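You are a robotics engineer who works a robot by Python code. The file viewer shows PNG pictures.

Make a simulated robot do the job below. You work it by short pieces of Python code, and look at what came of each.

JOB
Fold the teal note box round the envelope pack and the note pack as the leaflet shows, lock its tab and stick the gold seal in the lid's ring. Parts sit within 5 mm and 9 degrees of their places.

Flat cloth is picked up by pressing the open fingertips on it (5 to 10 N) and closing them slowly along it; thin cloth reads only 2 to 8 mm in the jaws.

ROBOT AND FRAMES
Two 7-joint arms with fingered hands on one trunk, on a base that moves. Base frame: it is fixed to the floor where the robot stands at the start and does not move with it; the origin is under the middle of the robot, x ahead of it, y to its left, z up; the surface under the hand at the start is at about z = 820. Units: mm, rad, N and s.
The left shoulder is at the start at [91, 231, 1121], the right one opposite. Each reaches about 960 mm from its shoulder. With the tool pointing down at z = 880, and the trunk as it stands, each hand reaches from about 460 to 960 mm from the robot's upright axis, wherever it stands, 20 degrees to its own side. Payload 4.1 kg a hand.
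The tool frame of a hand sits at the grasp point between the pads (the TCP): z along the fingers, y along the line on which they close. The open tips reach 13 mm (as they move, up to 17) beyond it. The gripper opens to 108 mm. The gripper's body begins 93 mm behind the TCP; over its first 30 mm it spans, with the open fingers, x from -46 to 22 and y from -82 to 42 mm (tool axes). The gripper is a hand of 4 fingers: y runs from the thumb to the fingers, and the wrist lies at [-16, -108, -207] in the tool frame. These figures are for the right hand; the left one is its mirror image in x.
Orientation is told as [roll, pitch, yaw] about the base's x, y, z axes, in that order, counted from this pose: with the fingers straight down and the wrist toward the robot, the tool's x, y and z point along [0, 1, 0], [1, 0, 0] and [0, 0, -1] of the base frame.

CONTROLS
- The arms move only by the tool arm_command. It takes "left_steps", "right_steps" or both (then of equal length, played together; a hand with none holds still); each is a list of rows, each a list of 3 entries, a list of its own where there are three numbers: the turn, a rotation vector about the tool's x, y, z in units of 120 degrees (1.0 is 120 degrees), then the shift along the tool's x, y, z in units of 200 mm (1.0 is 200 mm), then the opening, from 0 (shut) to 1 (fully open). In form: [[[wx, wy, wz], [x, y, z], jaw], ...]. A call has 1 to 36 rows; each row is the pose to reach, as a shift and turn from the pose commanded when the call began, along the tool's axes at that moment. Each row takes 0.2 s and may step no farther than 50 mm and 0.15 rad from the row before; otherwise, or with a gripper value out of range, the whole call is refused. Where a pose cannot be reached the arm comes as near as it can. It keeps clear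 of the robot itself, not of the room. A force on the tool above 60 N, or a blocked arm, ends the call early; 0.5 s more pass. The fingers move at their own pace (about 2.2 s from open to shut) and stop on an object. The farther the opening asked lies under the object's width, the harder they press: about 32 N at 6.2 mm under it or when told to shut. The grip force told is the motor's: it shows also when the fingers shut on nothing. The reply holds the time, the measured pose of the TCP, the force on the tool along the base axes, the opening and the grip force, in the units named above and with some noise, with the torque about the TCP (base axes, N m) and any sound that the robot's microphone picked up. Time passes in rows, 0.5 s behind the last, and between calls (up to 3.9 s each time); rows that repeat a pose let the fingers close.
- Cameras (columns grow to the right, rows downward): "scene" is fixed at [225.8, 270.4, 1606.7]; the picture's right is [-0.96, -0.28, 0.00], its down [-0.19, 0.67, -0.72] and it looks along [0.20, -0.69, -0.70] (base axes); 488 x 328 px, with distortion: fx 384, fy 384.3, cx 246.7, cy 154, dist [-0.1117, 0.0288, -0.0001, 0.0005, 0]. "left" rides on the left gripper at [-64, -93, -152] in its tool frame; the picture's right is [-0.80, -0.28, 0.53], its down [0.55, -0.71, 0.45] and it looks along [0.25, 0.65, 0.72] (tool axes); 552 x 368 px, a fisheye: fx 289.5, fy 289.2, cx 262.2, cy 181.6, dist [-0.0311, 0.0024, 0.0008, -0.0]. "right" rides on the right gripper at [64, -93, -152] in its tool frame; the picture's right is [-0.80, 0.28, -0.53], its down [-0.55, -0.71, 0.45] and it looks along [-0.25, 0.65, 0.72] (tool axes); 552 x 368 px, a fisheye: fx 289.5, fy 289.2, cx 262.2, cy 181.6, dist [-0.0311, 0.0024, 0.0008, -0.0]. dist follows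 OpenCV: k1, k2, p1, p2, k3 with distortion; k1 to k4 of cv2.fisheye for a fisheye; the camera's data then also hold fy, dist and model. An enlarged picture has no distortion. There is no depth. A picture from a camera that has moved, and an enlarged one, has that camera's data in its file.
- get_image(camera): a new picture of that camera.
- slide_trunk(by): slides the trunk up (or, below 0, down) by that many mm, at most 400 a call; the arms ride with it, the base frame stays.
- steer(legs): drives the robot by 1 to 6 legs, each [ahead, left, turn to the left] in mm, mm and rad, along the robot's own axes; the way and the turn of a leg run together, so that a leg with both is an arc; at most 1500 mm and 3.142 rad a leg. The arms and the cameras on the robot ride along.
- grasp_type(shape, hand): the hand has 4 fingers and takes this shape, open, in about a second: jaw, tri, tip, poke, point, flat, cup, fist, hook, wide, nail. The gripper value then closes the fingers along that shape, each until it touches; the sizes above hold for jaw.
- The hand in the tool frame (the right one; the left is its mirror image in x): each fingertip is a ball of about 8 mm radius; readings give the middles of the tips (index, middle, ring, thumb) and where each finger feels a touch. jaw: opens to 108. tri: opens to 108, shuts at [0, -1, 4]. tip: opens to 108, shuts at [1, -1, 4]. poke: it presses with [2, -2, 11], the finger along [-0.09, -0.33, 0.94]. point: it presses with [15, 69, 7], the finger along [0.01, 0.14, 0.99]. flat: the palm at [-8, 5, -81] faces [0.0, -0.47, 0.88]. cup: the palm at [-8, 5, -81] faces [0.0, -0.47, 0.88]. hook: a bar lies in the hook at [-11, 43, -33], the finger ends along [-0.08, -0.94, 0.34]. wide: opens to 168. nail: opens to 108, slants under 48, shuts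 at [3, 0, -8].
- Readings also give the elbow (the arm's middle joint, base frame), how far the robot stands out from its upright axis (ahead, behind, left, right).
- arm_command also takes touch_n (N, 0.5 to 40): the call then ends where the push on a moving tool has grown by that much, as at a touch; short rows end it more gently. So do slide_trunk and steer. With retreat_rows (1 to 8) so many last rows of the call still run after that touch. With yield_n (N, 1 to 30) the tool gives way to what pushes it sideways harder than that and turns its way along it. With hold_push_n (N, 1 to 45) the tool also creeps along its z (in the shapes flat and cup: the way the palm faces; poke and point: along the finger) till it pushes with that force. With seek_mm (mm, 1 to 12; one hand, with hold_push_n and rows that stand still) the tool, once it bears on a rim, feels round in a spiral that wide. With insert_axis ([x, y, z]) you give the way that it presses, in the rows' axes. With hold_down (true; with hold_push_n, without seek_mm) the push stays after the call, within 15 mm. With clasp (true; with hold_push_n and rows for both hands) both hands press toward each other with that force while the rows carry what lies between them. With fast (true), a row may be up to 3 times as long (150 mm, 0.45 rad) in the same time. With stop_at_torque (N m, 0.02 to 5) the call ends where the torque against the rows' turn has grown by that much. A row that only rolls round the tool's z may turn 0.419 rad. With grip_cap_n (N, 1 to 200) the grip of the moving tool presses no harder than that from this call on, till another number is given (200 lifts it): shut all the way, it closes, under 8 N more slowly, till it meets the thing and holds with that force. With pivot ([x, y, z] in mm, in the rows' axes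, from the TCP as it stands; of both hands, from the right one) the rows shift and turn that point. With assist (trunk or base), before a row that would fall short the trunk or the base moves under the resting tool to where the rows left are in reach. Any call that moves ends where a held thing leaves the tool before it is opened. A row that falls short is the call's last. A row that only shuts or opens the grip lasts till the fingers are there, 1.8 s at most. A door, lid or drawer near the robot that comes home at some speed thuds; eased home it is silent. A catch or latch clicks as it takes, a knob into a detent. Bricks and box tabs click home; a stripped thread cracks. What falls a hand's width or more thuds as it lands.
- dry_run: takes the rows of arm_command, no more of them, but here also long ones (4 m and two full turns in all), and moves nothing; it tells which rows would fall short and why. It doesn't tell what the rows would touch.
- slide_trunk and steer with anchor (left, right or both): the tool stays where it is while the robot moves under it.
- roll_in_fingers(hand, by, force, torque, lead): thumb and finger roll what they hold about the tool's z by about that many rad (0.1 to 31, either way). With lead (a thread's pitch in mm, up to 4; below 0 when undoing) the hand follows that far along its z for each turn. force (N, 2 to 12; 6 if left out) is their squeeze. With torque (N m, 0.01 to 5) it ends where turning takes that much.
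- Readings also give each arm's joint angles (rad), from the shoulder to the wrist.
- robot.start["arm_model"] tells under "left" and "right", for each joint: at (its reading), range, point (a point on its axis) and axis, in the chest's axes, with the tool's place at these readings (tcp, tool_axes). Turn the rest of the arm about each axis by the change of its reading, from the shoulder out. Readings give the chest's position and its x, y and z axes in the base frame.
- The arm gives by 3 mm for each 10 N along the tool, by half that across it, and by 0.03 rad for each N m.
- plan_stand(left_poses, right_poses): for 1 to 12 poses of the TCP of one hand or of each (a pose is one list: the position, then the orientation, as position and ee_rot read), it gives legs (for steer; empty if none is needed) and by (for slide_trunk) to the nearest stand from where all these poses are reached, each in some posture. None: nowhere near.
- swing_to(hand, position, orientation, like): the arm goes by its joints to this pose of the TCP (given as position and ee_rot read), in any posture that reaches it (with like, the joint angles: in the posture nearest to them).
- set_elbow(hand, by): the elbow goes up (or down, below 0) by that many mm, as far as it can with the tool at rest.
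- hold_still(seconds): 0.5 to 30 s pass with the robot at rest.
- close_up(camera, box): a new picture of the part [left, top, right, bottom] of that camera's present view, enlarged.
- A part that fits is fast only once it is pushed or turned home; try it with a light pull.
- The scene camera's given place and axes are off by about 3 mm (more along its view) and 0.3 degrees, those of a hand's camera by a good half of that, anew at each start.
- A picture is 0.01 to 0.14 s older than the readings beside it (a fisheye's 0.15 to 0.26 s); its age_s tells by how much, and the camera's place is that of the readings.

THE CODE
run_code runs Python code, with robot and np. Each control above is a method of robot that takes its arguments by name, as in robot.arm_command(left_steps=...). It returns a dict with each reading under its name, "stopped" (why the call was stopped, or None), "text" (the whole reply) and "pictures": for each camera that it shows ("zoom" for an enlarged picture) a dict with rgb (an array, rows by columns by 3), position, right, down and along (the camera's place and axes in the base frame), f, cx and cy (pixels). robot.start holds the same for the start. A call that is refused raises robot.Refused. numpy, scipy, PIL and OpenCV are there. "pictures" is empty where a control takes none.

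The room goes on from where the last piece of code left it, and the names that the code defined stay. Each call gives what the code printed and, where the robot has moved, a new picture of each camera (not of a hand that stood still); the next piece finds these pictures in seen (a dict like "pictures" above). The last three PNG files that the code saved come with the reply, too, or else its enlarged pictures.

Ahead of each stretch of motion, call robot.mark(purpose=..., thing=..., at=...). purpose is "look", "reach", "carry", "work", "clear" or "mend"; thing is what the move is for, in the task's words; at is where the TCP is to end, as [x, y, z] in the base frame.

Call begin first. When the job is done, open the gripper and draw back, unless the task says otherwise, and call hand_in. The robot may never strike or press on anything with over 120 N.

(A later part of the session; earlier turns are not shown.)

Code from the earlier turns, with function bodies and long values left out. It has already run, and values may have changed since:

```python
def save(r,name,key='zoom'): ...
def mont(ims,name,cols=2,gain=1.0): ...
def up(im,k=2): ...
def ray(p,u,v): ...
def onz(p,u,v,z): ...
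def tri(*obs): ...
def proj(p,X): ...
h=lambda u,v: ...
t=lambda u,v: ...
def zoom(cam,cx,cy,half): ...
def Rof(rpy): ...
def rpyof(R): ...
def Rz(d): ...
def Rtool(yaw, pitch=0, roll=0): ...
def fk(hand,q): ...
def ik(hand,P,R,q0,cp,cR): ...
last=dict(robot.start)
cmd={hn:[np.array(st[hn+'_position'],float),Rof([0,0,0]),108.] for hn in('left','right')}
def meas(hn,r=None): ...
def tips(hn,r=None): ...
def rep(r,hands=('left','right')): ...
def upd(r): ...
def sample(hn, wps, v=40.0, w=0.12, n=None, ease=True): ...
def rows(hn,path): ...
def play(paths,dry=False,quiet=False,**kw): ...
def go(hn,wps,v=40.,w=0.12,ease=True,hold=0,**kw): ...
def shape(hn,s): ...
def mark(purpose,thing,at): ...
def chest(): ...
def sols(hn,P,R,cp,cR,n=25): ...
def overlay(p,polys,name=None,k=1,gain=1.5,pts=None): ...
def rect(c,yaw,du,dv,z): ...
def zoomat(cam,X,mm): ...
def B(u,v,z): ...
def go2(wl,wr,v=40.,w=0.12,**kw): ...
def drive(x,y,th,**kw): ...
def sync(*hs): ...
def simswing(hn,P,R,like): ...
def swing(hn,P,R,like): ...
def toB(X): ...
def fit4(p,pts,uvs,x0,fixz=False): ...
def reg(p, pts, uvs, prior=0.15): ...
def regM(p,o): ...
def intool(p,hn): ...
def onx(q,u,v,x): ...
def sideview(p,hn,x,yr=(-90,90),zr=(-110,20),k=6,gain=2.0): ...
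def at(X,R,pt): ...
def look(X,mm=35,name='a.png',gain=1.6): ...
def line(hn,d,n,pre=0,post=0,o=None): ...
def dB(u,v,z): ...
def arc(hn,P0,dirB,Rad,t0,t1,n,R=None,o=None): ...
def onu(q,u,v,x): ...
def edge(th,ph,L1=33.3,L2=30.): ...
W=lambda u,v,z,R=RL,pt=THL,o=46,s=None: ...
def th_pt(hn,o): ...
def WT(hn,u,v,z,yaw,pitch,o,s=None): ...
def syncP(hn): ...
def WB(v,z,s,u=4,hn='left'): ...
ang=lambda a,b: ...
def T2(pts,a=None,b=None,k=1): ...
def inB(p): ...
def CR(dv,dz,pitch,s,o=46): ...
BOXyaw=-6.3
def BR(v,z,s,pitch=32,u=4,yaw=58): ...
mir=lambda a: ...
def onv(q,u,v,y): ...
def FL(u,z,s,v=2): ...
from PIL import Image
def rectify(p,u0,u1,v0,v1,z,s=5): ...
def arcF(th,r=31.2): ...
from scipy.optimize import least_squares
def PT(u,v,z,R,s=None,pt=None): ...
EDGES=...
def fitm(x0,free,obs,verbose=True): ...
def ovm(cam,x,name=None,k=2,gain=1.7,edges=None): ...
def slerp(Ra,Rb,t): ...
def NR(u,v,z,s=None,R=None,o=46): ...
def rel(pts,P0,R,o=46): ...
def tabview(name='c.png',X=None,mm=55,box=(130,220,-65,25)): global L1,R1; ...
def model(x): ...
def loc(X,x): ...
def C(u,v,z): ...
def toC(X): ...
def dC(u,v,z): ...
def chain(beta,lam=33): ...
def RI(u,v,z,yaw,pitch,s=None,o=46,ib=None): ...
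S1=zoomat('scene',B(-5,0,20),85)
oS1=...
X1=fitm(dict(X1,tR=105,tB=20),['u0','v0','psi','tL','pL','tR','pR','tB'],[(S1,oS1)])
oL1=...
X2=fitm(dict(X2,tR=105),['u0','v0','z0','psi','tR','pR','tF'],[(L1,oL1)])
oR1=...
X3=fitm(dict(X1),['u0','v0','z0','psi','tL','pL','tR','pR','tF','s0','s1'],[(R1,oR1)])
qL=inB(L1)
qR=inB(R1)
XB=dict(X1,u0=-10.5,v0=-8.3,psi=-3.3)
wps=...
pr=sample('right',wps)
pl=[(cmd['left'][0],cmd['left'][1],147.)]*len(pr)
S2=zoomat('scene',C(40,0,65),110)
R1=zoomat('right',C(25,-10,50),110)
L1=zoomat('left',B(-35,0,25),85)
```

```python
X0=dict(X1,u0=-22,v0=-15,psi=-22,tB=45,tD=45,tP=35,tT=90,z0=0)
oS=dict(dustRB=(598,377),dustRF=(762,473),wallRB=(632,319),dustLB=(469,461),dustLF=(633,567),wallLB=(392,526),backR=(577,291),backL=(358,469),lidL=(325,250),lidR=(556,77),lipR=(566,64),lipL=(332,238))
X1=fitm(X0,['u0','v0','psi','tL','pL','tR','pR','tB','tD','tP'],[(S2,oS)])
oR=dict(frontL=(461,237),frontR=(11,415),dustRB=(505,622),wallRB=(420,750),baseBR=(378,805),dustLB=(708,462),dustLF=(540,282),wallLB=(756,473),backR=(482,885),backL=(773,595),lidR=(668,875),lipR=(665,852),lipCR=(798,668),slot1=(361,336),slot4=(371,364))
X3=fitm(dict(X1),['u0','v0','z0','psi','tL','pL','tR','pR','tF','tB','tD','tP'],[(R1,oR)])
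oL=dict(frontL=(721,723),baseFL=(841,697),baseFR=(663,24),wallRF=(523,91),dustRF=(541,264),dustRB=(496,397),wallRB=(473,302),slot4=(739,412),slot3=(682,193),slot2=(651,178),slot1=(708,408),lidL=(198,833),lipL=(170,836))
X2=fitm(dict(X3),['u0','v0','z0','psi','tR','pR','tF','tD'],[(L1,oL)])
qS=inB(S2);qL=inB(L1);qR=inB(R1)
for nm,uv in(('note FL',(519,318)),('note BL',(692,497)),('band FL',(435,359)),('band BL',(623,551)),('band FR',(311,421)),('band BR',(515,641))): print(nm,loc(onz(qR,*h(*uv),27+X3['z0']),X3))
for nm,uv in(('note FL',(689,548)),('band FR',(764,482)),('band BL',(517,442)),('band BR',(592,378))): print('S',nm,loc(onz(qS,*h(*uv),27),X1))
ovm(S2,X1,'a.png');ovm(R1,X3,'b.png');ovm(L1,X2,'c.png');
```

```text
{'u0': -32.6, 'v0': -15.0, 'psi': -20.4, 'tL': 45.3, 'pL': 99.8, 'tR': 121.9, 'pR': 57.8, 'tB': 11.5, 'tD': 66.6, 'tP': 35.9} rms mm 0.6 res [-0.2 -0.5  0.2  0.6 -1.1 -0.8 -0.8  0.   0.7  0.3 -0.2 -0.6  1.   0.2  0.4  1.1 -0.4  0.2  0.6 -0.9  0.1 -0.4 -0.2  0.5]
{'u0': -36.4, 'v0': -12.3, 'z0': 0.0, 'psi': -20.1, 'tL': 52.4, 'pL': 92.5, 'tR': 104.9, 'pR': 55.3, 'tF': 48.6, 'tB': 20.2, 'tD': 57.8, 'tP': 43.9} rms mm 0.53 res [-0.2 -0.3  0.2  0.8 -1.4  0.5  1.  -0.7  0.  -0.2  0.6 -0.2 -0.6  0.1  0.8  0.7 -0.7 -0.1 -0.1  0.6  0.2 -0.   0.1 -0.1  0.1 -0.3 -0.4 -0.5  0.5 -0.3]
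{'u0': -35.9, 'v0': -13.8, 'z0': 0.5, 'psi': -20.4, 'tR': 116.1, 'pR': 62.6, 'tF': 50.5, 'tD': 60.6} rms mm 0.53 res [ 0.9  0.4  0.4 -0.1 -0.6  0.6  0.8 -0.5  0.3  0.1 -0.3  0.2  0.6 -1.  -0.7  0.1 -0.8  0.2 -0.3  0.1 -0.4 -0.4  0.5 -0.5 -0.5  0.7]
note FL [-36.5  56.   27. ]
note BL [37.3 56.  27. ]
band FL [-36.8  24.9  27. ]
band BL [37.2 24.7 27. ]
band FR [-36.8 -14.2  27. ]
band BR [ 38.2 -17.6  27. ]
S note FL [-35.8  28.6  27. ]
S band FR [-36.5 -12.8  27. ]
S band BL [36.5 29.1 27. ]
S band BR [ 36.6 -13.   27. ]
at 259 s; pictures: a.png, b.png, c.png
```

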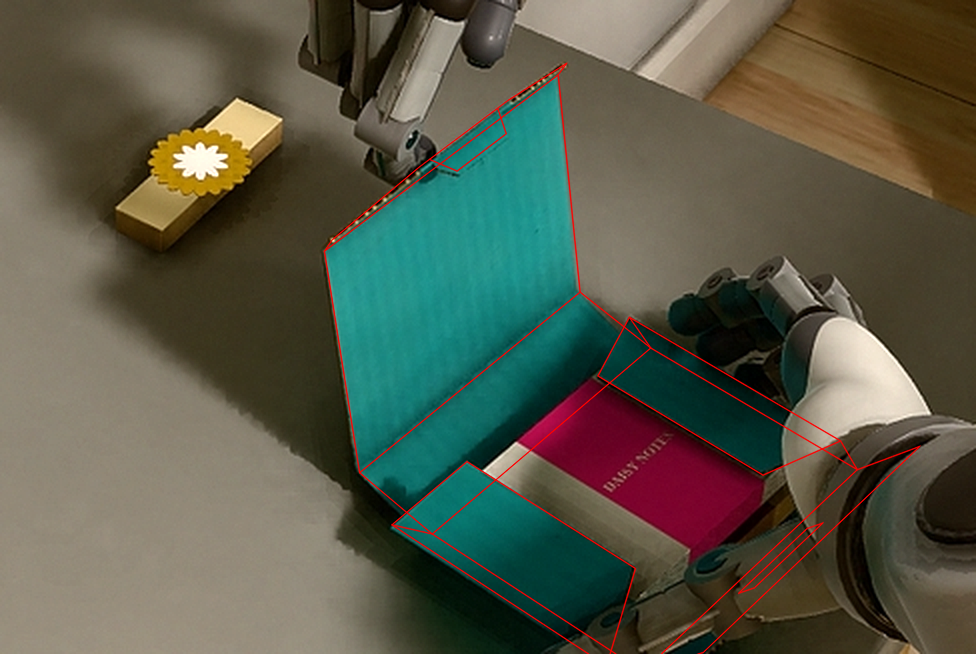

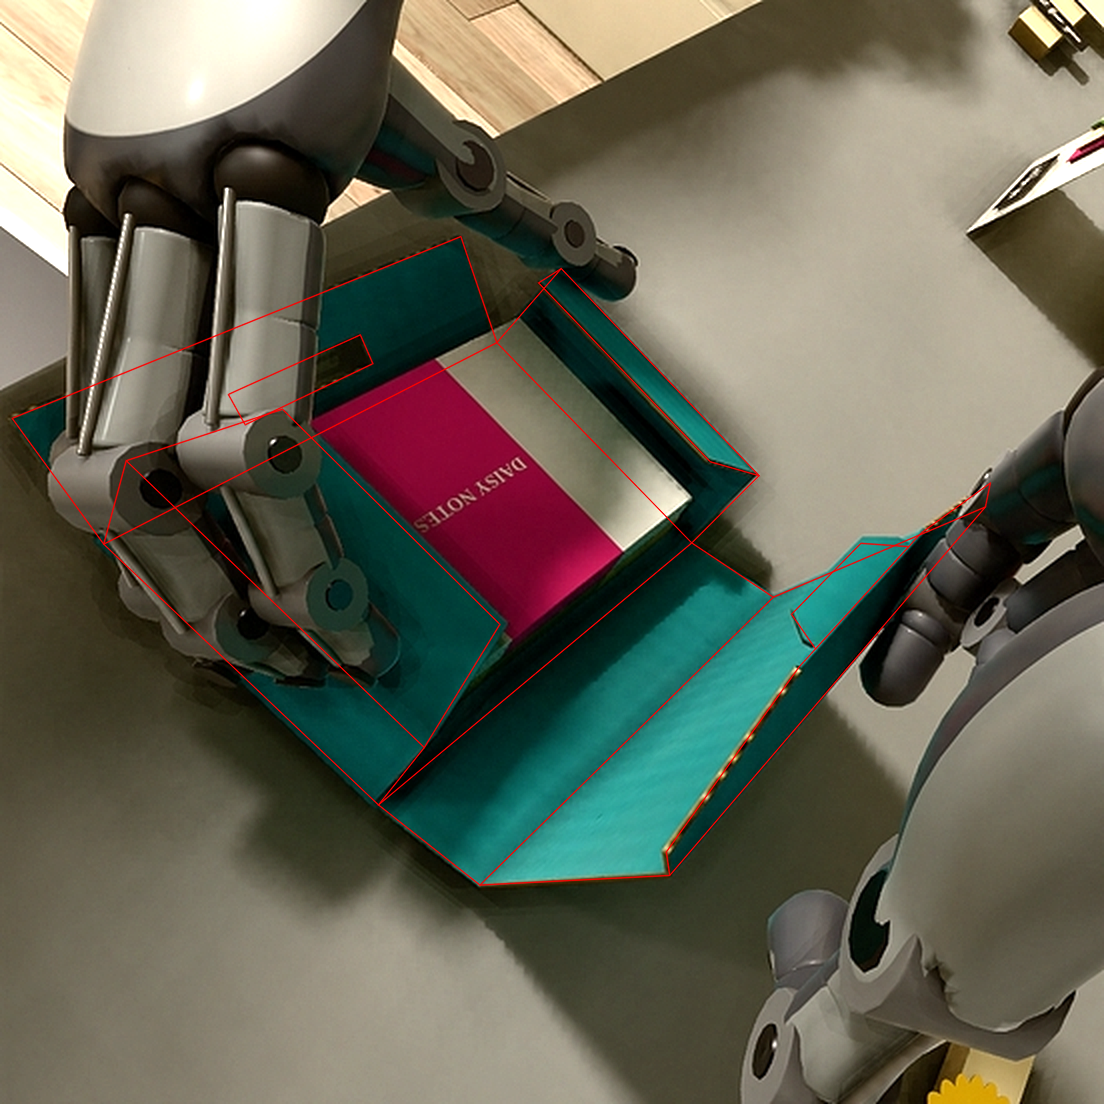

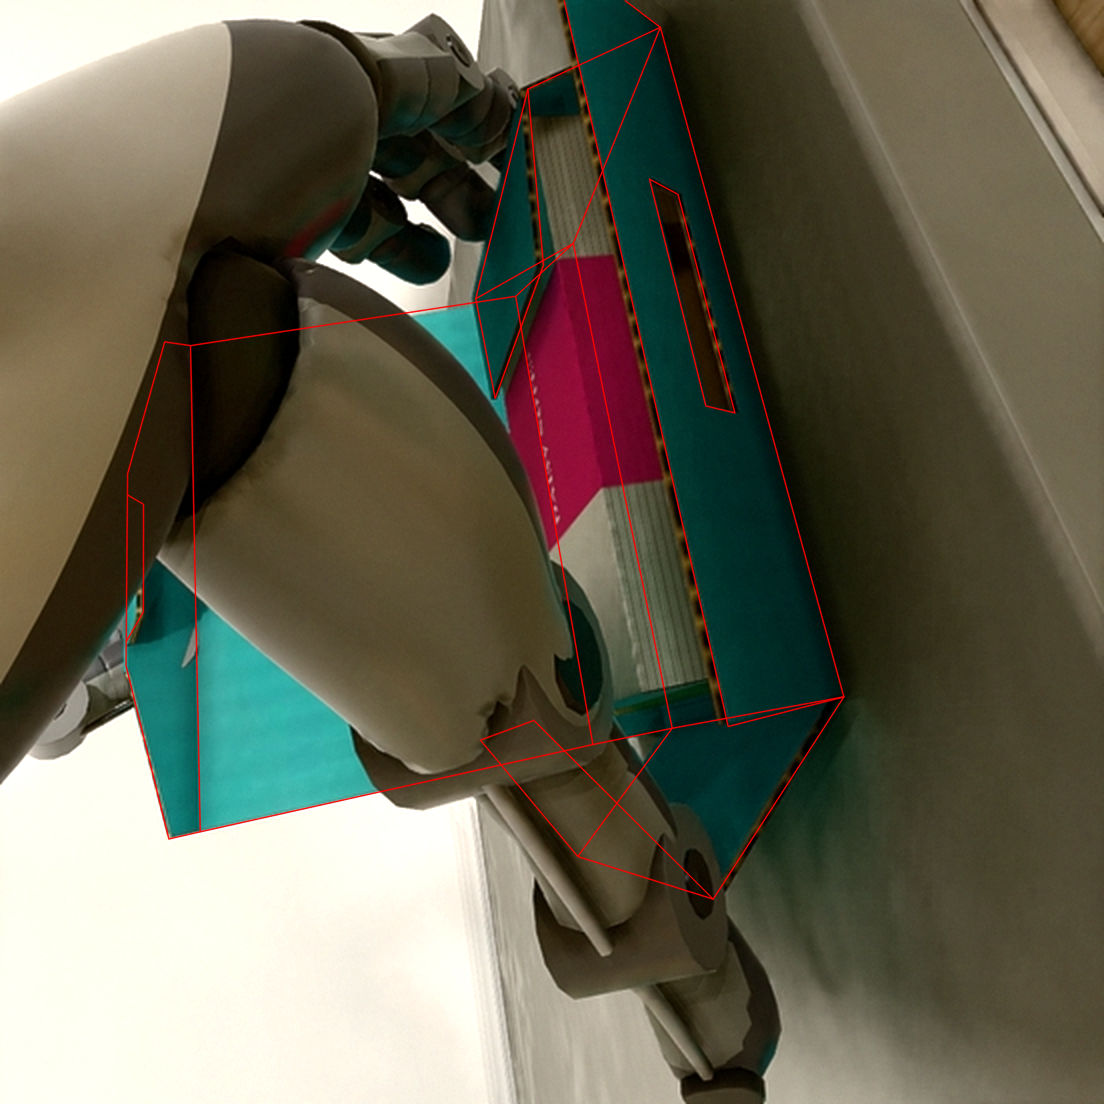

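```python
XB=dict(X3,u0=-35.8,v0=-13.2,psi=-20.3,z0=0);CY=BOXyaw+XB['psi']
sync('left');syncP('right')
print([toC(t) for t in tips('left')],[toC(t) for t in tips('right')],toC(meas('left')[0]))
def wtips(o):
    I=np.array([-9,np.interp(o,[108,128,147,157,168],[61,70.5,79.5,83.5,89]),np.interp(o,[108,128,147,157,168],[3.5,-2,-9.5,-12.5,-18])])
    T=np.array([np.interp(o,[108,147,168],[7,10,10.3]),-np.interp(o,[108,128,147,157,168],[61,70.5,79.8,86,92.6]),np.interp(o,[108,128,147,157,168],[2,-1.5,-7.3,-13,-17])])
    return I,T
def CL(u,vc,zt,zi,o,s=None,roll=48):
    I,T=wtips(o)
    from scipy.optimize import brentq
    p=brentq(lambda p:(Rtool(CY-90,p,roll)@(T-I))[2]-(zt-zi),-20,20);R=Rtool(CY-90,p,roll)
    X=C(u,vc,zt)-R@T+dC(0,1,0)*(R@T@dC(0,1,0))
    return (X,R,o)+((s,) if s else ())
for w in(CL(-40,8,42,36,168),CL(-36,7,13,12.5,168),CL(-30,4,19,12,150),CL(-24,0,24,12.5,128)):
    I,T=wtips(w[2]);print(toC(w[0]),toC(w[0]+w[1]@I),toC(w[0]+w[1]@T),'cam',toC(w[0]+w[1]@[-64,-93,-152]))
    q_,e1,e2,pts=ik('left',w[0],w[1],np.array(last['left_joint angles']),*chest());print('  ',q_.round(2),round(e1,1),[tuple(int(a) for a in toB(p)) for p in pts[3:]])
print(last['left_joint angles'],toB(last['left_elbow']))
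```

```text
[array([ -0.7, -61.9,  19.2]), array([ 11.7, -56.7,  32.4]), array([ 21.9, -50.8,  44.8]), array([-35.2,  94.8,  26.4])] [array([107.2,   3.9, 104.1]), array([123.7, -23.2, 149.7]), array([141. , -20.4, 159.7]), array([124.1, -53.8, 111.6])] [-12.5  18.2  16.3]
[-34.3   8.   26.9] [-53.7 -80.7  36. ] [-40.  101.3  42. ] cam [-190.   103.2   77.1]
   [ 0.8  0.8 -1.4  2.3 -0.  -0.8  0.1] 0.0 [(-122, 498, 164), (-131, 392, 137), (-159, 163, 172), (-140, 119, 144)]
[-30.3   7.    0.7] [-49.7 -81.4  12.5] [-36.  100.7  13. ] cam [-186.   103.7   48. ]
   [ 0.8  0.8 -1.4  2.2 -0.1 -0.7  0.1] 0.0 [(-136, 501, 146), (-139, 396, 114), (-154, 164, 143), (-136, 120, 116)]
[-30.    4.    8.6] [-43.8 -76.6  12. ] [-30.   86.1  19. ] cam [-185.8   99.    59.2]
   [ 0.8  0.8 -1.5  2.2 -0.1 -0.8  0.1] 0.0 [(-126, 493, 154), (-133, 387, 123), (-157, 157, 154), (-138, 113, 126)]
[-28.6   0.   17.3] [-36.1 -70.5  12.5] [-24.   70.6  24. ] cam [-184.4   93.5   70.6]
   [ 0.8  0.8 -1.5  2.3 -0.  -0.8  0.1] 0.0 [(-117, 484, 161), (-127, 378, 133), (-158, 149, 166), (-139, 106, 137)]
[0.745, 0.656, -1.396, 2.257, -0.115, -1.141, 0.192] [-134.9  461.2  125.9]
at 259 s; pictures: none, as the robot has not moved
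```

```python
PR=np.array([14.5,68,0.]);RS=Rtool(CY+90,-8,35);IB=np.array(last['right_fingertips'][0],float);Rr=cmd['right'][1]
def RB(u,v,z,R,s,pt,o): return (at(C(u,v,z),R,pt),R,o,s)
wr=[RB(124,3,97,slerp(Rr,RS,.15),7,IB,46),RB(147,0,88,slerp(Rr,RS,.4),11,IB,46),RB(168,-3,72,RS,14,PR,46)]
pr=sample('right',wr)
Pl,Rl,_=cmd['left']
pl=[(Pl,Rl,147.)]*4+[(Pl+[0,0,1],Rl,156.),(Pl+[0,0,3],Rl,165.),(Pl+[0,0,6],Rl,168.)]
keep=list(cmd['left']);cmd['left']=list(pl[-1])
pl+=sample('left',[CL(-42,10,38,30,168,8),CL(-39,8,22,17,168,7),CL(-36,7,13.5,12.5,168,5)],w=0.07);cmd['left']=keep
print(len(pl),len(pr))
mark('mend','side walls',pl[-1][0])
r=play({'left':pl,'right':pr})
r=shape('right','point');rep(r)
print([toC(t) for t in tips('left')],[toC(t) for t in tips('right')])
S1=zoomat('scene',C(35,0,40),110);Image.fromarray(up(np.clip(S1['rgb']*1.7,0,255).astype(np.uint8),2)).save('a.png')
L1=zoomat('left',C(-35,0,25),90);Image.fromarray(up(np.clip(L1['rgb']*1.7,0,255).astype(np.uint8),2)).save('c.png')
R1=zoomat('right',C(25,0,40),110);Image.fromarray(up(np.clip(R1['rgb']*1.9,0,255).astype(np.uint8),2)).save('b.png')
```

```text
16 10
t 263.2 stopped None
left [253.9, -450.5, 820.8] rot [  48.1   -4.2 -116.6] F [-1.2, -1.0, 2.0] T [-0.13, 0.08, -0.05] open 167.5 grip 0.0
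   tips [[-9.3, 91.4, -18.7], [10.5, 93.6, -19.4], [27.3, 92.0, -22.9], [11.3, -89.7, -17.7]] cmd-meas [0.3 0.8 0.2]
right [406.9, -616.7, 892.3] rot [35.   7.8 63.5] F [0.1, -0.2, 0.4] T [0.0, 0.0, -0.03] open 47.6 grip 0.0
   tips [[0.4, 31.3, -7.6], [-9.9, -4.3, -50.4], [-27.3, -6.8, -60.2], [-2.5, -30.7, -10.0]] cmd-meas [0.1 2.7 0.9]
  > left_touch: [-, [9.1, 86.2, -18.5], -, -]
  > left joints allow a turn about the tool's z of: [2.269, -1.396]
  > right joints allow a turn about the tool's z of: [2.618, 0.0]
t 264.9 stopped None
left [254.1, -450.3, 820.7] rot [  48.1   -4.1 -116.5] F [-0.4, 0.6, 2.3] T [-0.04, 0.07, 0.02] open 167.9 grip 0.1
   tips [[-9.3, 91.4, -18.7], [10.0, 91.9, -18.7], [27.3, 92.0, -22.9], [11.3, -89.7, -17.7]] cmd-meas [0.1 0.6 0.3]
right [407.1, -616.8, 892.3] rot [35.1  7.7 63.5] F [0.5, 0.2, -0.2] T [0.01, 0.0, -0.02] open 0.1 grip 0.0
   tips [[14.9, 71.7, -1.6], [-10.5, -7.4, -56.5], [-27.1, -11.2, -61.8], [11.0, 36.7, -29.1]] cmd-meas [-0.1  2.8  0.9]
  > left_touch: [-, [8.4, 84.9, -17.3], -, [-5.9, -60.9, -39.9]]
[array([-50.1, -84.4,  12.7]), array([-37.2, -83.9,  27.1]), array([-28.8, -82.9,  42.8]), array([-35.9,  97.3,  14.5])] [array([169.9,  -1.6,  72.4]), array([222.3, -75.8, 113.1]), array([238.9, -80.3, 108.5]), array([188.9, -33.6,  97.2])]
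at 265 s; pictures: scene, right, left, a.png, c.png, b.png
```

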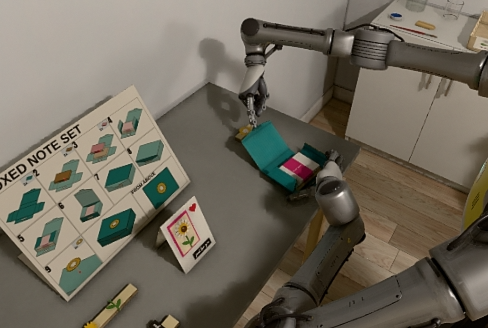

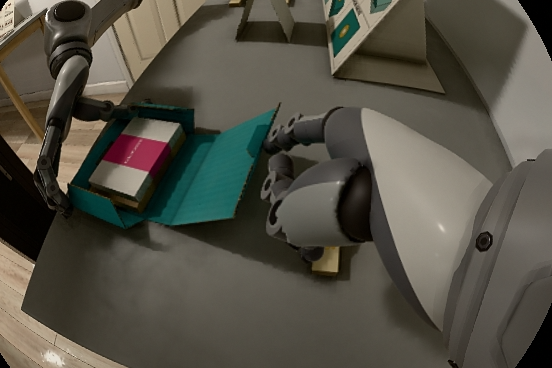

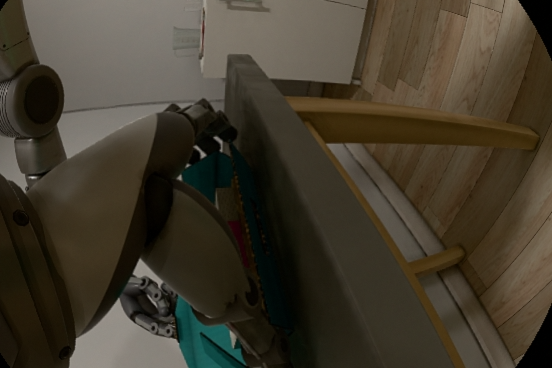

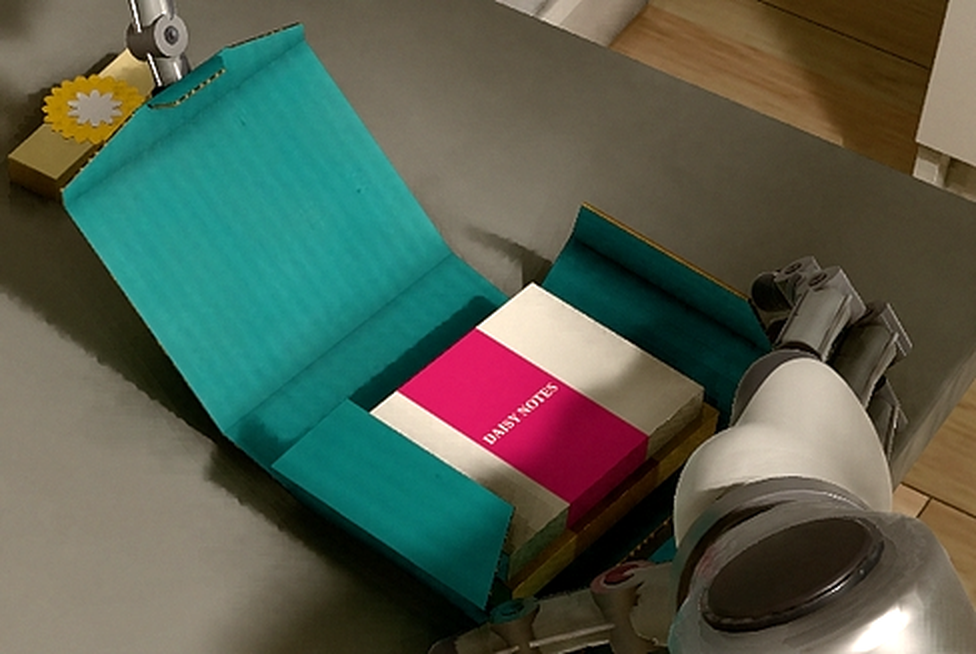

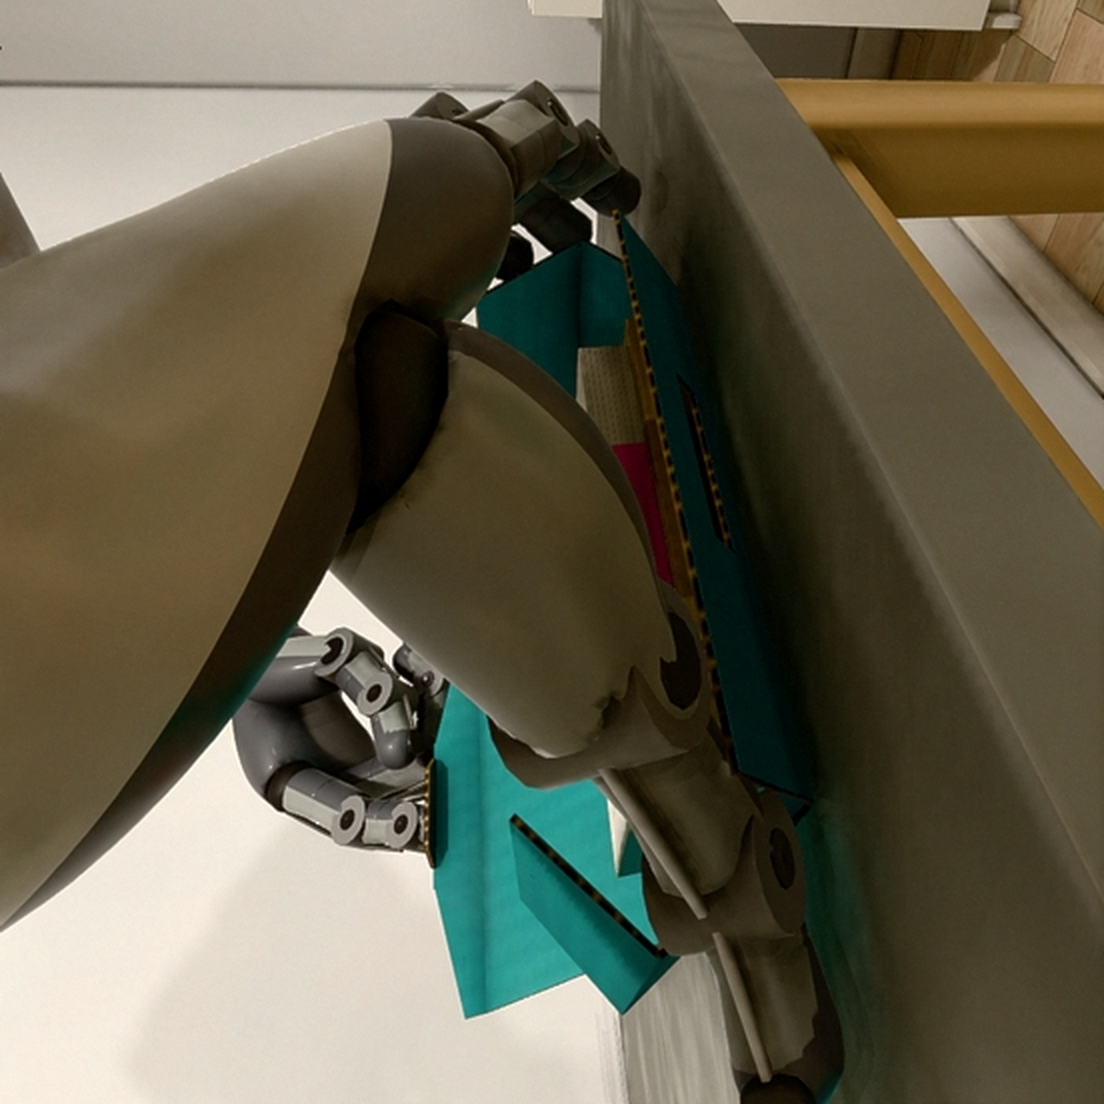

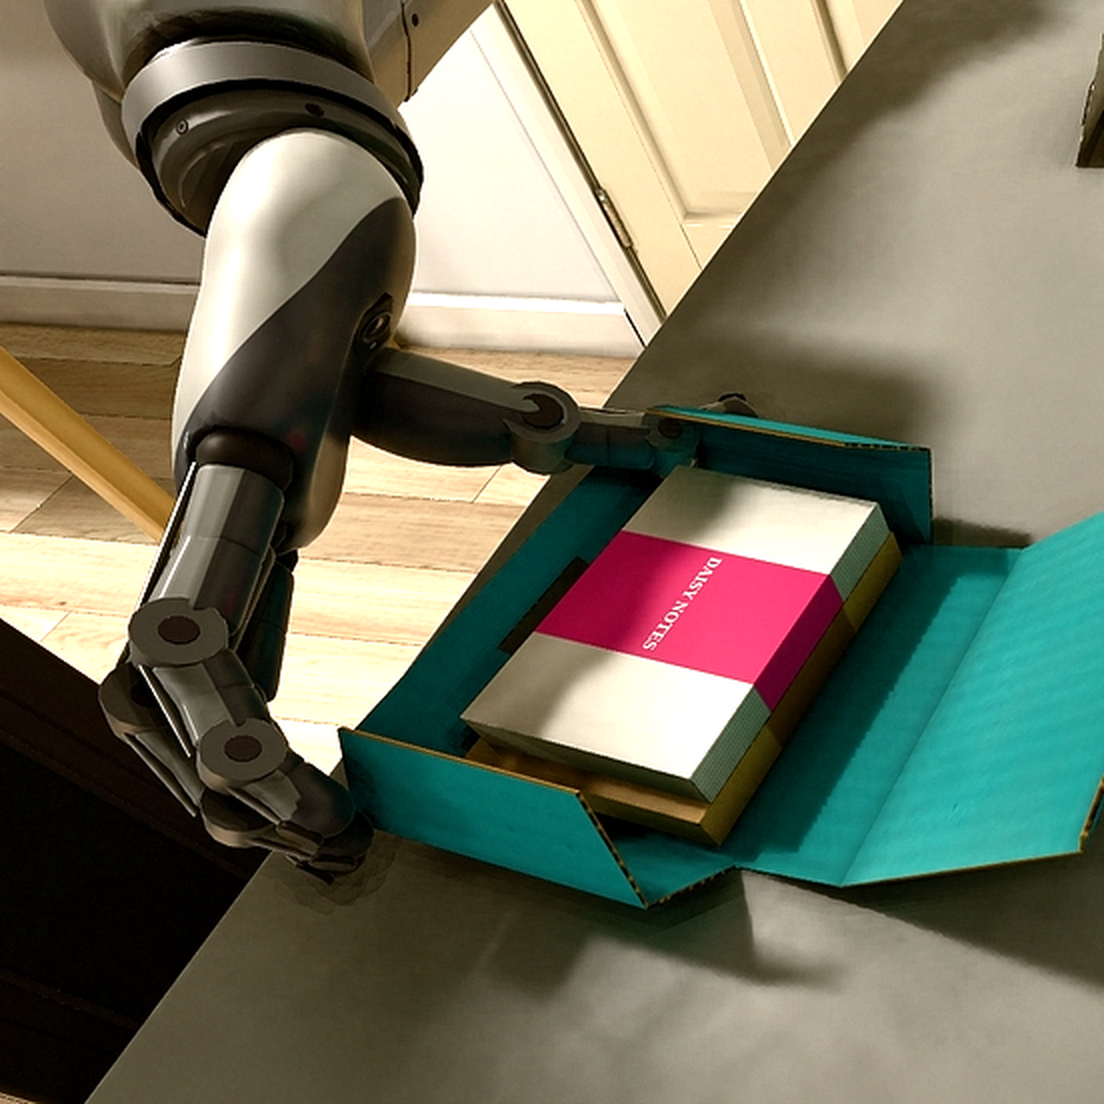

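```python
def modelP(x):
    m=model(x);Rm=Rz(x.get('psi',0));t=np.array([x.get('u0',0),x.get('v0',0),x.get('z0',0)])
    for p,a,b,z0,z1 in(('n',x.get('na',36.7),x.get('nb',52.2),x.get('ez',13),x.get('nz',27)),('e',x.get('ea',39),x.get('eb',56.5),1.5,x.get('ez',13))):
        Rp=Rz(x.get(p+'r',0));c=np.array([x.get(p+'u',0),x.get(p+'v',0),0])
        for k,(i,j) in dict(FL=(-1,1),FR=(-1,-1),BL=(1,1),BR=(1,-1)).items():
            m[p+k]=Rm@(Rp@[i*a,j*b,z1]+c)+t;m[p+k+'0']=Rm@(Rp@[i*a,j*b,z0]+c)+t
    return m
def fitj(x0,free,obs,verbose=True):
    n=len(free);nc=len(obs)
    def f(p):
        x=dict(x0);x.update(zip(free,p[:n]));m=modelP(x);r=[]
        for i,(cam,o) in enumerate(obs):
            c=inB(cam);off=p[n+3*i:n+3*i+3]
            for k,uv in o.items():
                X=m[k]+off;d=np.linalg.norm(X-c['position'])
                r+=list((proj(c,X)[0]-np.array(h(*uv)))*d/c['f'])
        return np.r_[r,p[n:]*0.2]
    s=least_squares(f,[x0.get(k,0.) for k in free]+[0.]*3*nc);x=dict(x0);x.update(zip(free,s.x[:n]))
    if verbose: print({k:round(float(x[k]),1) for k in free},'offs',s.x[n:].round(1),'rms',np.sqrt(np.mean(s.fun**2)).round(2),'max',np.abs(s.fun).max().round(1))
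    return x,s.x[n:].reshape(-1,3)
oS=dict(dustRB=(584,204),wallRB=(576,239),dustLB=(349,400),dustLF=(513,508),wallLB=(272,468),wallLF=(485,611),backR=(452,254),backL=(230,441),lidL=(63,204),lipL=(62,190),lipR=(302,23),lidR=(305,42),nBR=(533,283),nFR=(703,386),eFR=(717,408))
oR=dict(dustRF=(342,730),dustRB=(580,792),wallRB=(643,906),baseBR=(738,868),backR=(845,884),backL=(1026,548),baseBL=(930,543),wallLB=(931,449),dustLB=(848,443),dustLF=(646,411),lidR=(1081,851),nFR=(461,716),nBR=(693,779),nBL=(877,503),nFL=(677,465),nBR0=(712,803),eBR0=(717,847),eBR=(700,822),eBL=(892,531),eFR=(468,751))
oL=dict(frontR=(616,213),baseFR=(679,292),frontL=(735,772),baseFL=(812,799),wallRF=(584,243),dustRF=(479,295),dustLF=(514,817),wallLF=(668,957),wallLB=(623,1014),dustLB=(521,894),lipL=(467,1019),slot4=(736,550),slot2=(676,372))
X0=dict(XB,tL=55,pL=64,tR=67,pR=55,tF=40,tB=15,tD=36,tP=33,na=36.7,nb=52.2,ea=39,eb=56.5,ez=13,nz=27)
XJ,offs=fitj(X0,['u0','v0','psi','tL','pL','tR','pR','tF','tB','tD','tP','nu','nv','nr','eu','ev','er','na','nb','ez','nz'],[(S1,oS),(R1,oR),(L1,oL)])
def ovj(cam,x,off,name):
    m=modelP(x);E=EDGES+[['nFL','nFR','nBR','nBL','nFL'],['eFL','eFR','eBR','eBL','eFL']];return overlay(inB(cam),[[m[a]+off for a in e] for e in E],name,2,1.8)
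ovj(S1,XJ,offs[0],'a.png');ovj(R1,XJ,offs[1],'b.png');
Pm,Rm=meas('left')
for k in (1,3): print('touch',loc(toB(Pm+Rm@np.array(last['left_touch'][k])),XJ))
print([loc(toB(t),XJ) for t in tips('left')])
```

```text
{'u0': -25.9, 'v0': -8.1, 'psi': -21.2, 'tL': 62.3, 'pL': 78.4, 'tR': 43.7, 'pR': 68.9, 'tF': 32.6, 'tB': 10.5, 'tD': 26.7, 'tP': 37.5, 'nu': 1.1, 'nv': 0.1, 'nr': -0.2, 'eu': -0.4, 'ev': -1.3, 'er': -1.1, 'na': 36.7, 'nb': 52.2, 'ez': 15.1, 'nz': 27.6} offs [ 2.5 -0.4 -3.9 -2.9  1.5  0.2  0.4 -1.2  0.6] rms 0.76 max 2.4
touch [-43.3 -86.   24.5]
touch [-72.4  59.2  18.6]
[array([-56.1, -93.6,  12.7]), array([-43.2, -92.8,  27.1]), array([-34.8, -91.7,  42.8]), array([-44.9,  88.3,  14.5])]
at 265 s; pictures: a.png, b.png
```

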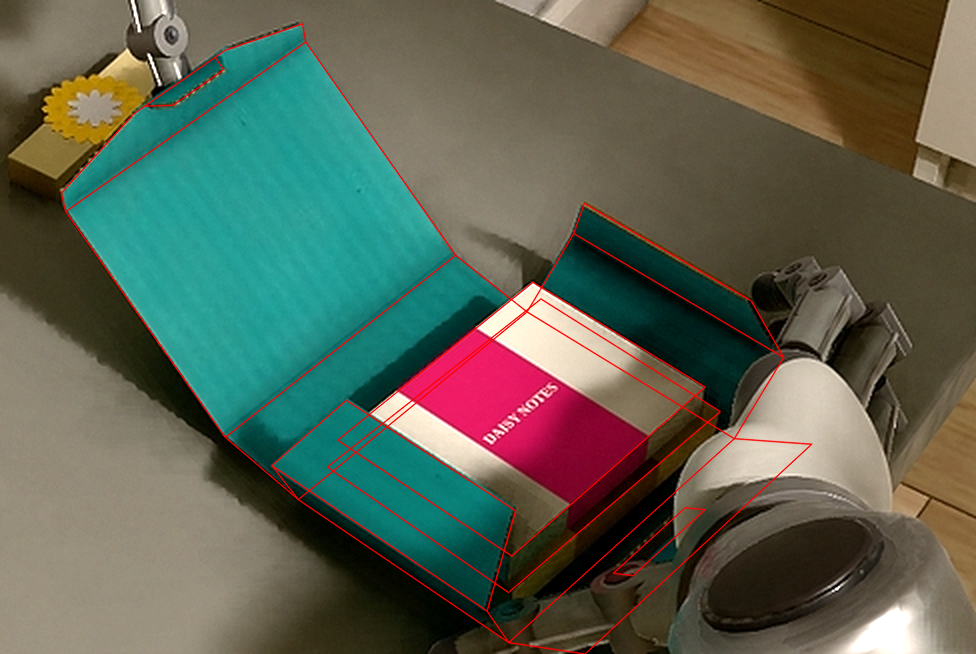

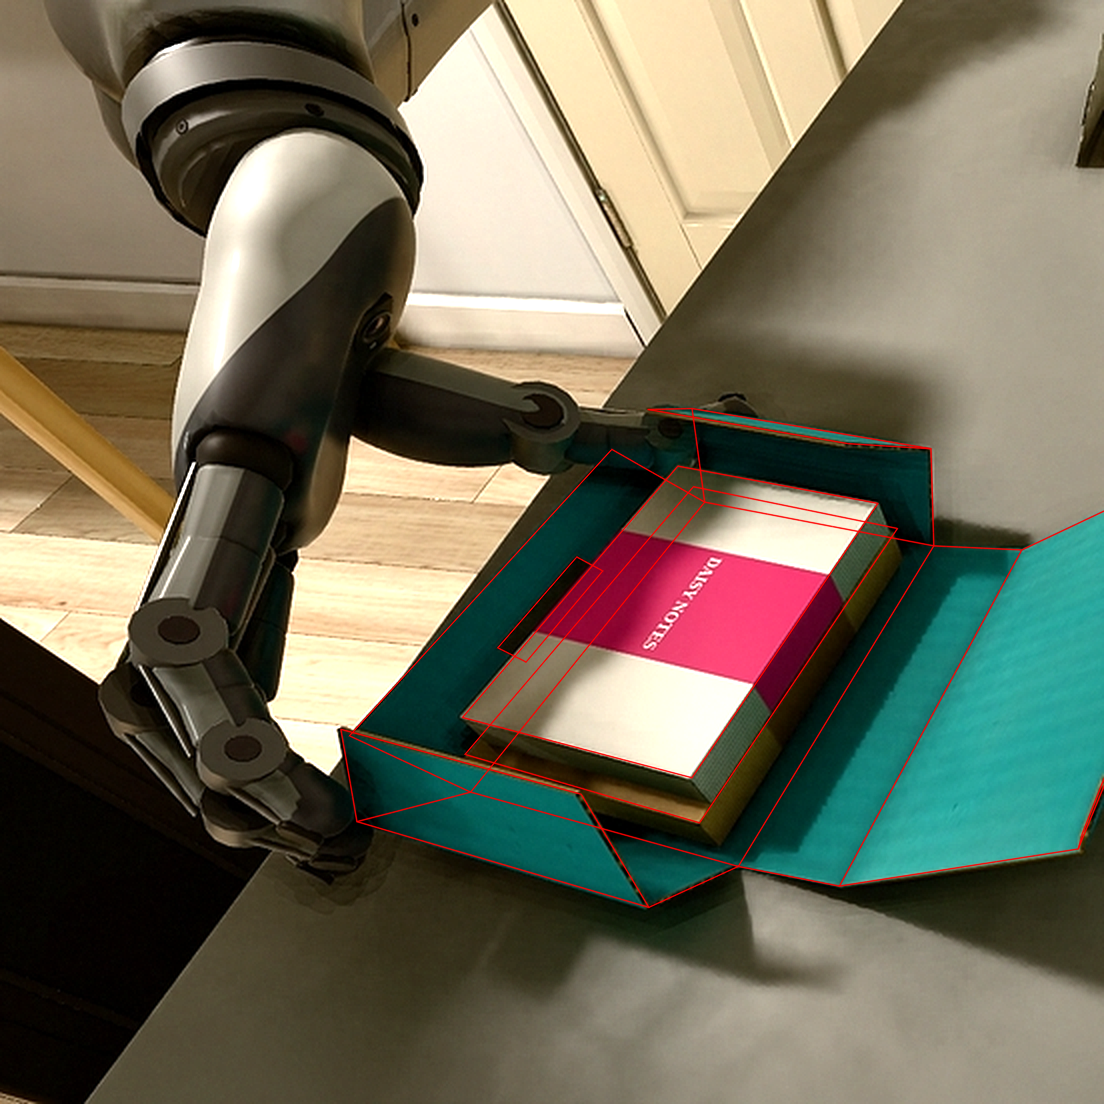

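```python
XB=dict(XJ);CY=BOXyaw+XB['psi']
Za=zoomat('right',C(35,-56,14),32);Zb=zoomat('right',C(40,56,14),32)
Image.fromarray(up(np.clip(Za['rgb']*2.0,0,255).astype(np.uint8),2)).save('a.png');Image.fromarray(up(np.clip(Zb['rgb']*2.0,0,255).astype(np.uint8),2)).save('b.png')
```

```text
at 265 s; pictures: a.png, b.png
```

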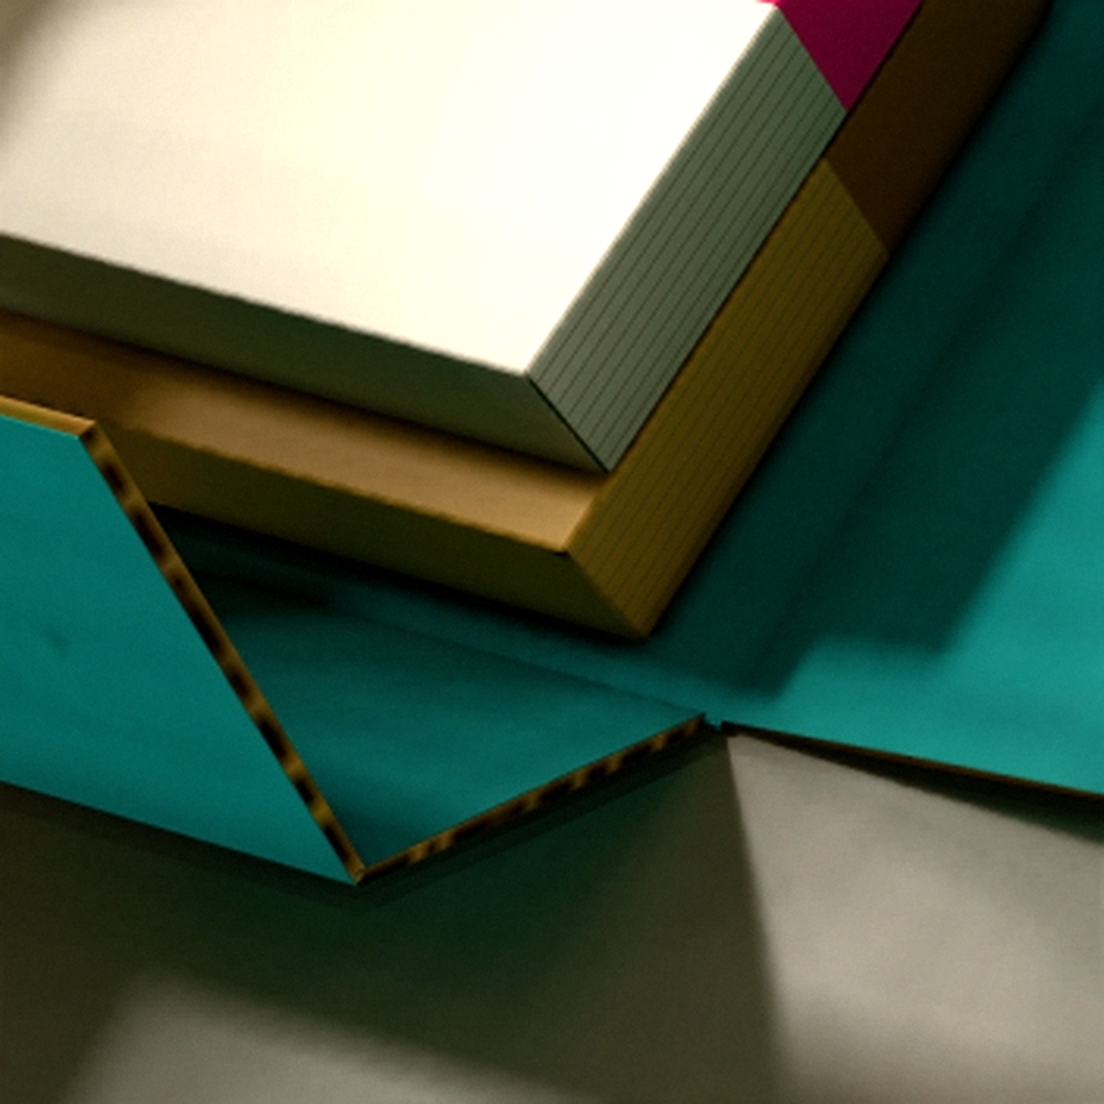

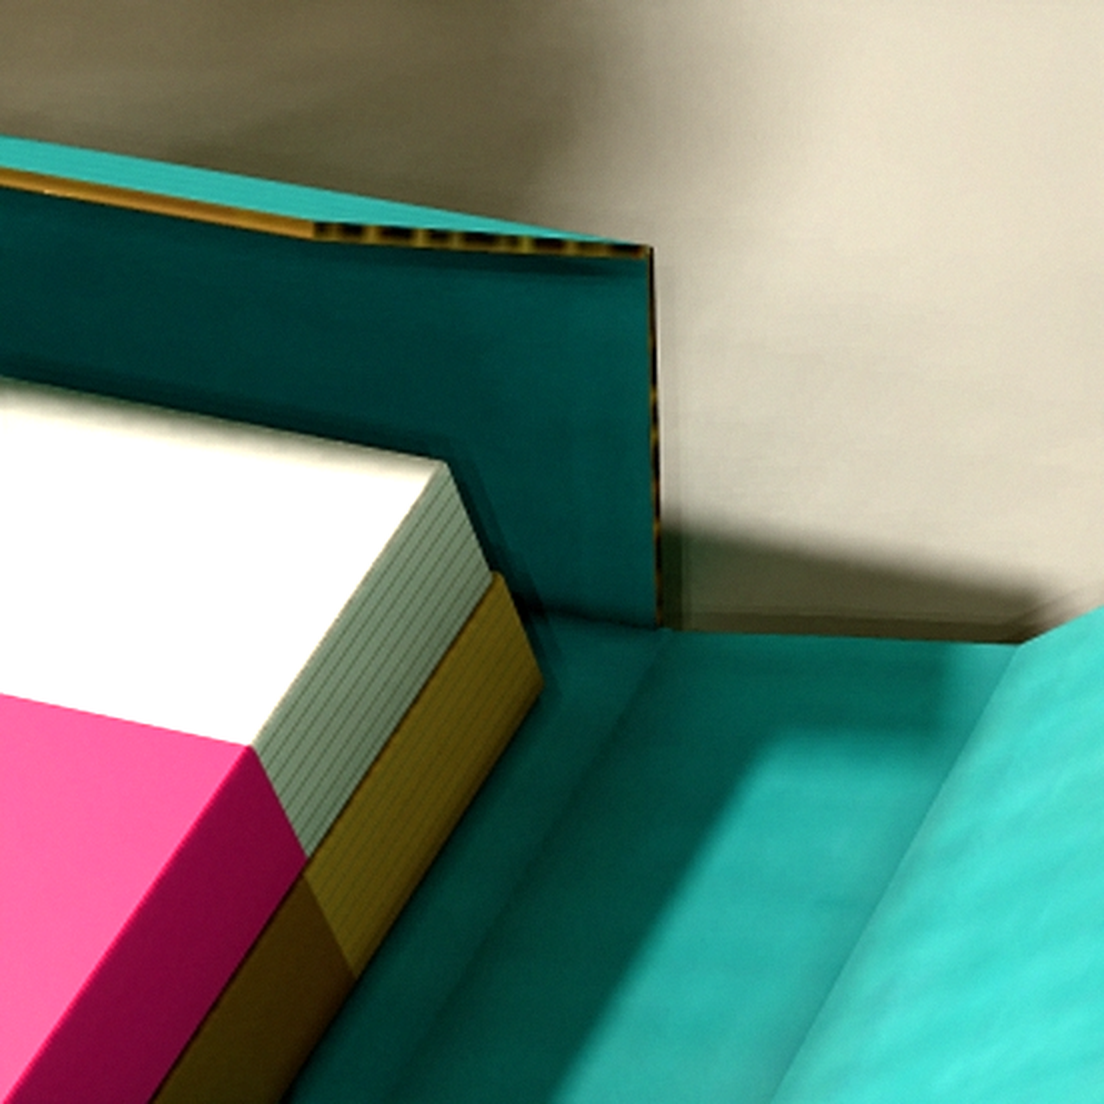

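```python
qa=inB(Za);qb=inB(Zb)
def vert(q,uvb,uvt,zb):
    Pb=onz(q,*h(*uvb),zb)
    s=least_squares(lambda z:proj(q,Pb+[0,0,z[0]])[0]-np.array(h(*uvt)),[13.]);return Pb,s.x[0]
bR=onz(qa,*h(720,722),1.5);bL=onz(qb,*h(668,630),1.5);mid=(bR+bL)/2;ax=(bL-bR)/np.linalg.norm(bL-bR);nx=np.array([ax[1],-ax[0],0])
f=lambda X:np.array([(X-mid)@nx,(X-mid)@ax,X[2]]).round(1)
print('base len',np.linalg.norm(bL-bR))
eR,t1=vert(qa,(645,638),(567,552),1.5);eL,t2=vert(qb,(543,686),(499,573),1.5);print('env',f(eR),t1,f(eL),t2)
ez=1.5+(t1+t2)/2
nR,t3=vert(qa,(609,472),(528,376),ez);nL,t4=vert(qb,(491,574),(445,461),ez);print('note',f(nR),t3,f(nL),t4)
```

```text
base len 124.64275306124908
env [ -8.7 -57.9   1.5] 12.24632425611204 [-7.6 53.7  1.5] 12.982977502608241
note [ -9.2 -51.9  14.1] 12.33676833624753 [-8.4 53.8 14.1] 12.297871768514081
at 265 s; pictures: none, as the robot has not moved
```

```python
syncP('left')
def wtips(o):
    I=np.array([-9,np.interp(o,[108,128,147,157,168],[61,70.5,79.5,84.5,91]),np.interp(o,[108,128,147,157,168],[3.5,-2,-9.5,-13,-18.5])])
    T=np.array([np.interp(o,[108,147,168],[7,10,11]),-np.interp(o,[108,128,147,157,168],[61,70.5,79.8,85,90.5]),np.interp(o,[108,128,147,157,168],[2,-1.5,-7.3,-12.5,-17.5])])
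    return I,T
ks=[(-42,-2.5,15.5,15.5,168),(-38,-3,17,19,168),(-35,-3,18,20,162),(-33,-2.5,19,20.5,157),(-31,-2,20,21,152),(-29,-1.5,21.5,21,147),(-27.5,-1,23,21,143),(-26,-1,24,21,139),(-25,-1,24.5,21,135),(-24,-1,25,21,131)]
p=[CL(*k) for k in ks];p+=[p[-1]]
mark('work','side walls',p[-1][0])
r=play({'left':p},grip_cap_n=8)
print([toC(t) for t in tips('left')])
def three(X,mm,cams=('scene','right','left')):
    global S1,R1,L1
    for c,n in(('scene','a'),('right','b'),('left','c')):
        if c not in cams: continue
        try: z=zoomat(c,X,mm)
        except Exception as e: print(c,'no view');continue
        if c=='scene':S1=z
        elif c=='right':R1=z
        else:L1=z
        Image.fromarray(up(np.clip(z['rgb']*1.75,0,255).astype(np.uint8),2)).save(n+'.png')
three(C(10,0,30),100)
```

```text
t 267.6 stopped None
left [264.4, -453.5, 840.9] rot [  48.    -3.3 -117.4] F [-1.1, 0.5, 0.5] T [-0.01, 0.0, 0.01] open 150.0 grip 5.5
   tips [[-9.0, 79.6, -9.3], [9.8, 82.5, -9.6], [27.1, 77.3, -9.8], [8.8, -78.5, -7.8]] cmd-meas [-1.2  0.1  0.3]
  > left_touch: [-, [7.2, 76.2, -6.2], -, [8.9, -60.4, -13.6]]
  > right_touch: [[19.9, 73.3, 5.7], -, -, -]
  > left joints allow a turn about the tool's z of: [2.269, -1.571]
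[array([-39.7, -80. ,  25.1]), array([-27.4, -82.1,  39.4]), array([-15.9, -76.1,  52. ]), array([-27.1,  78.5,  28.1])]
at 268 s; pictures: scene, right, left, a.png, b.png, c.png
```

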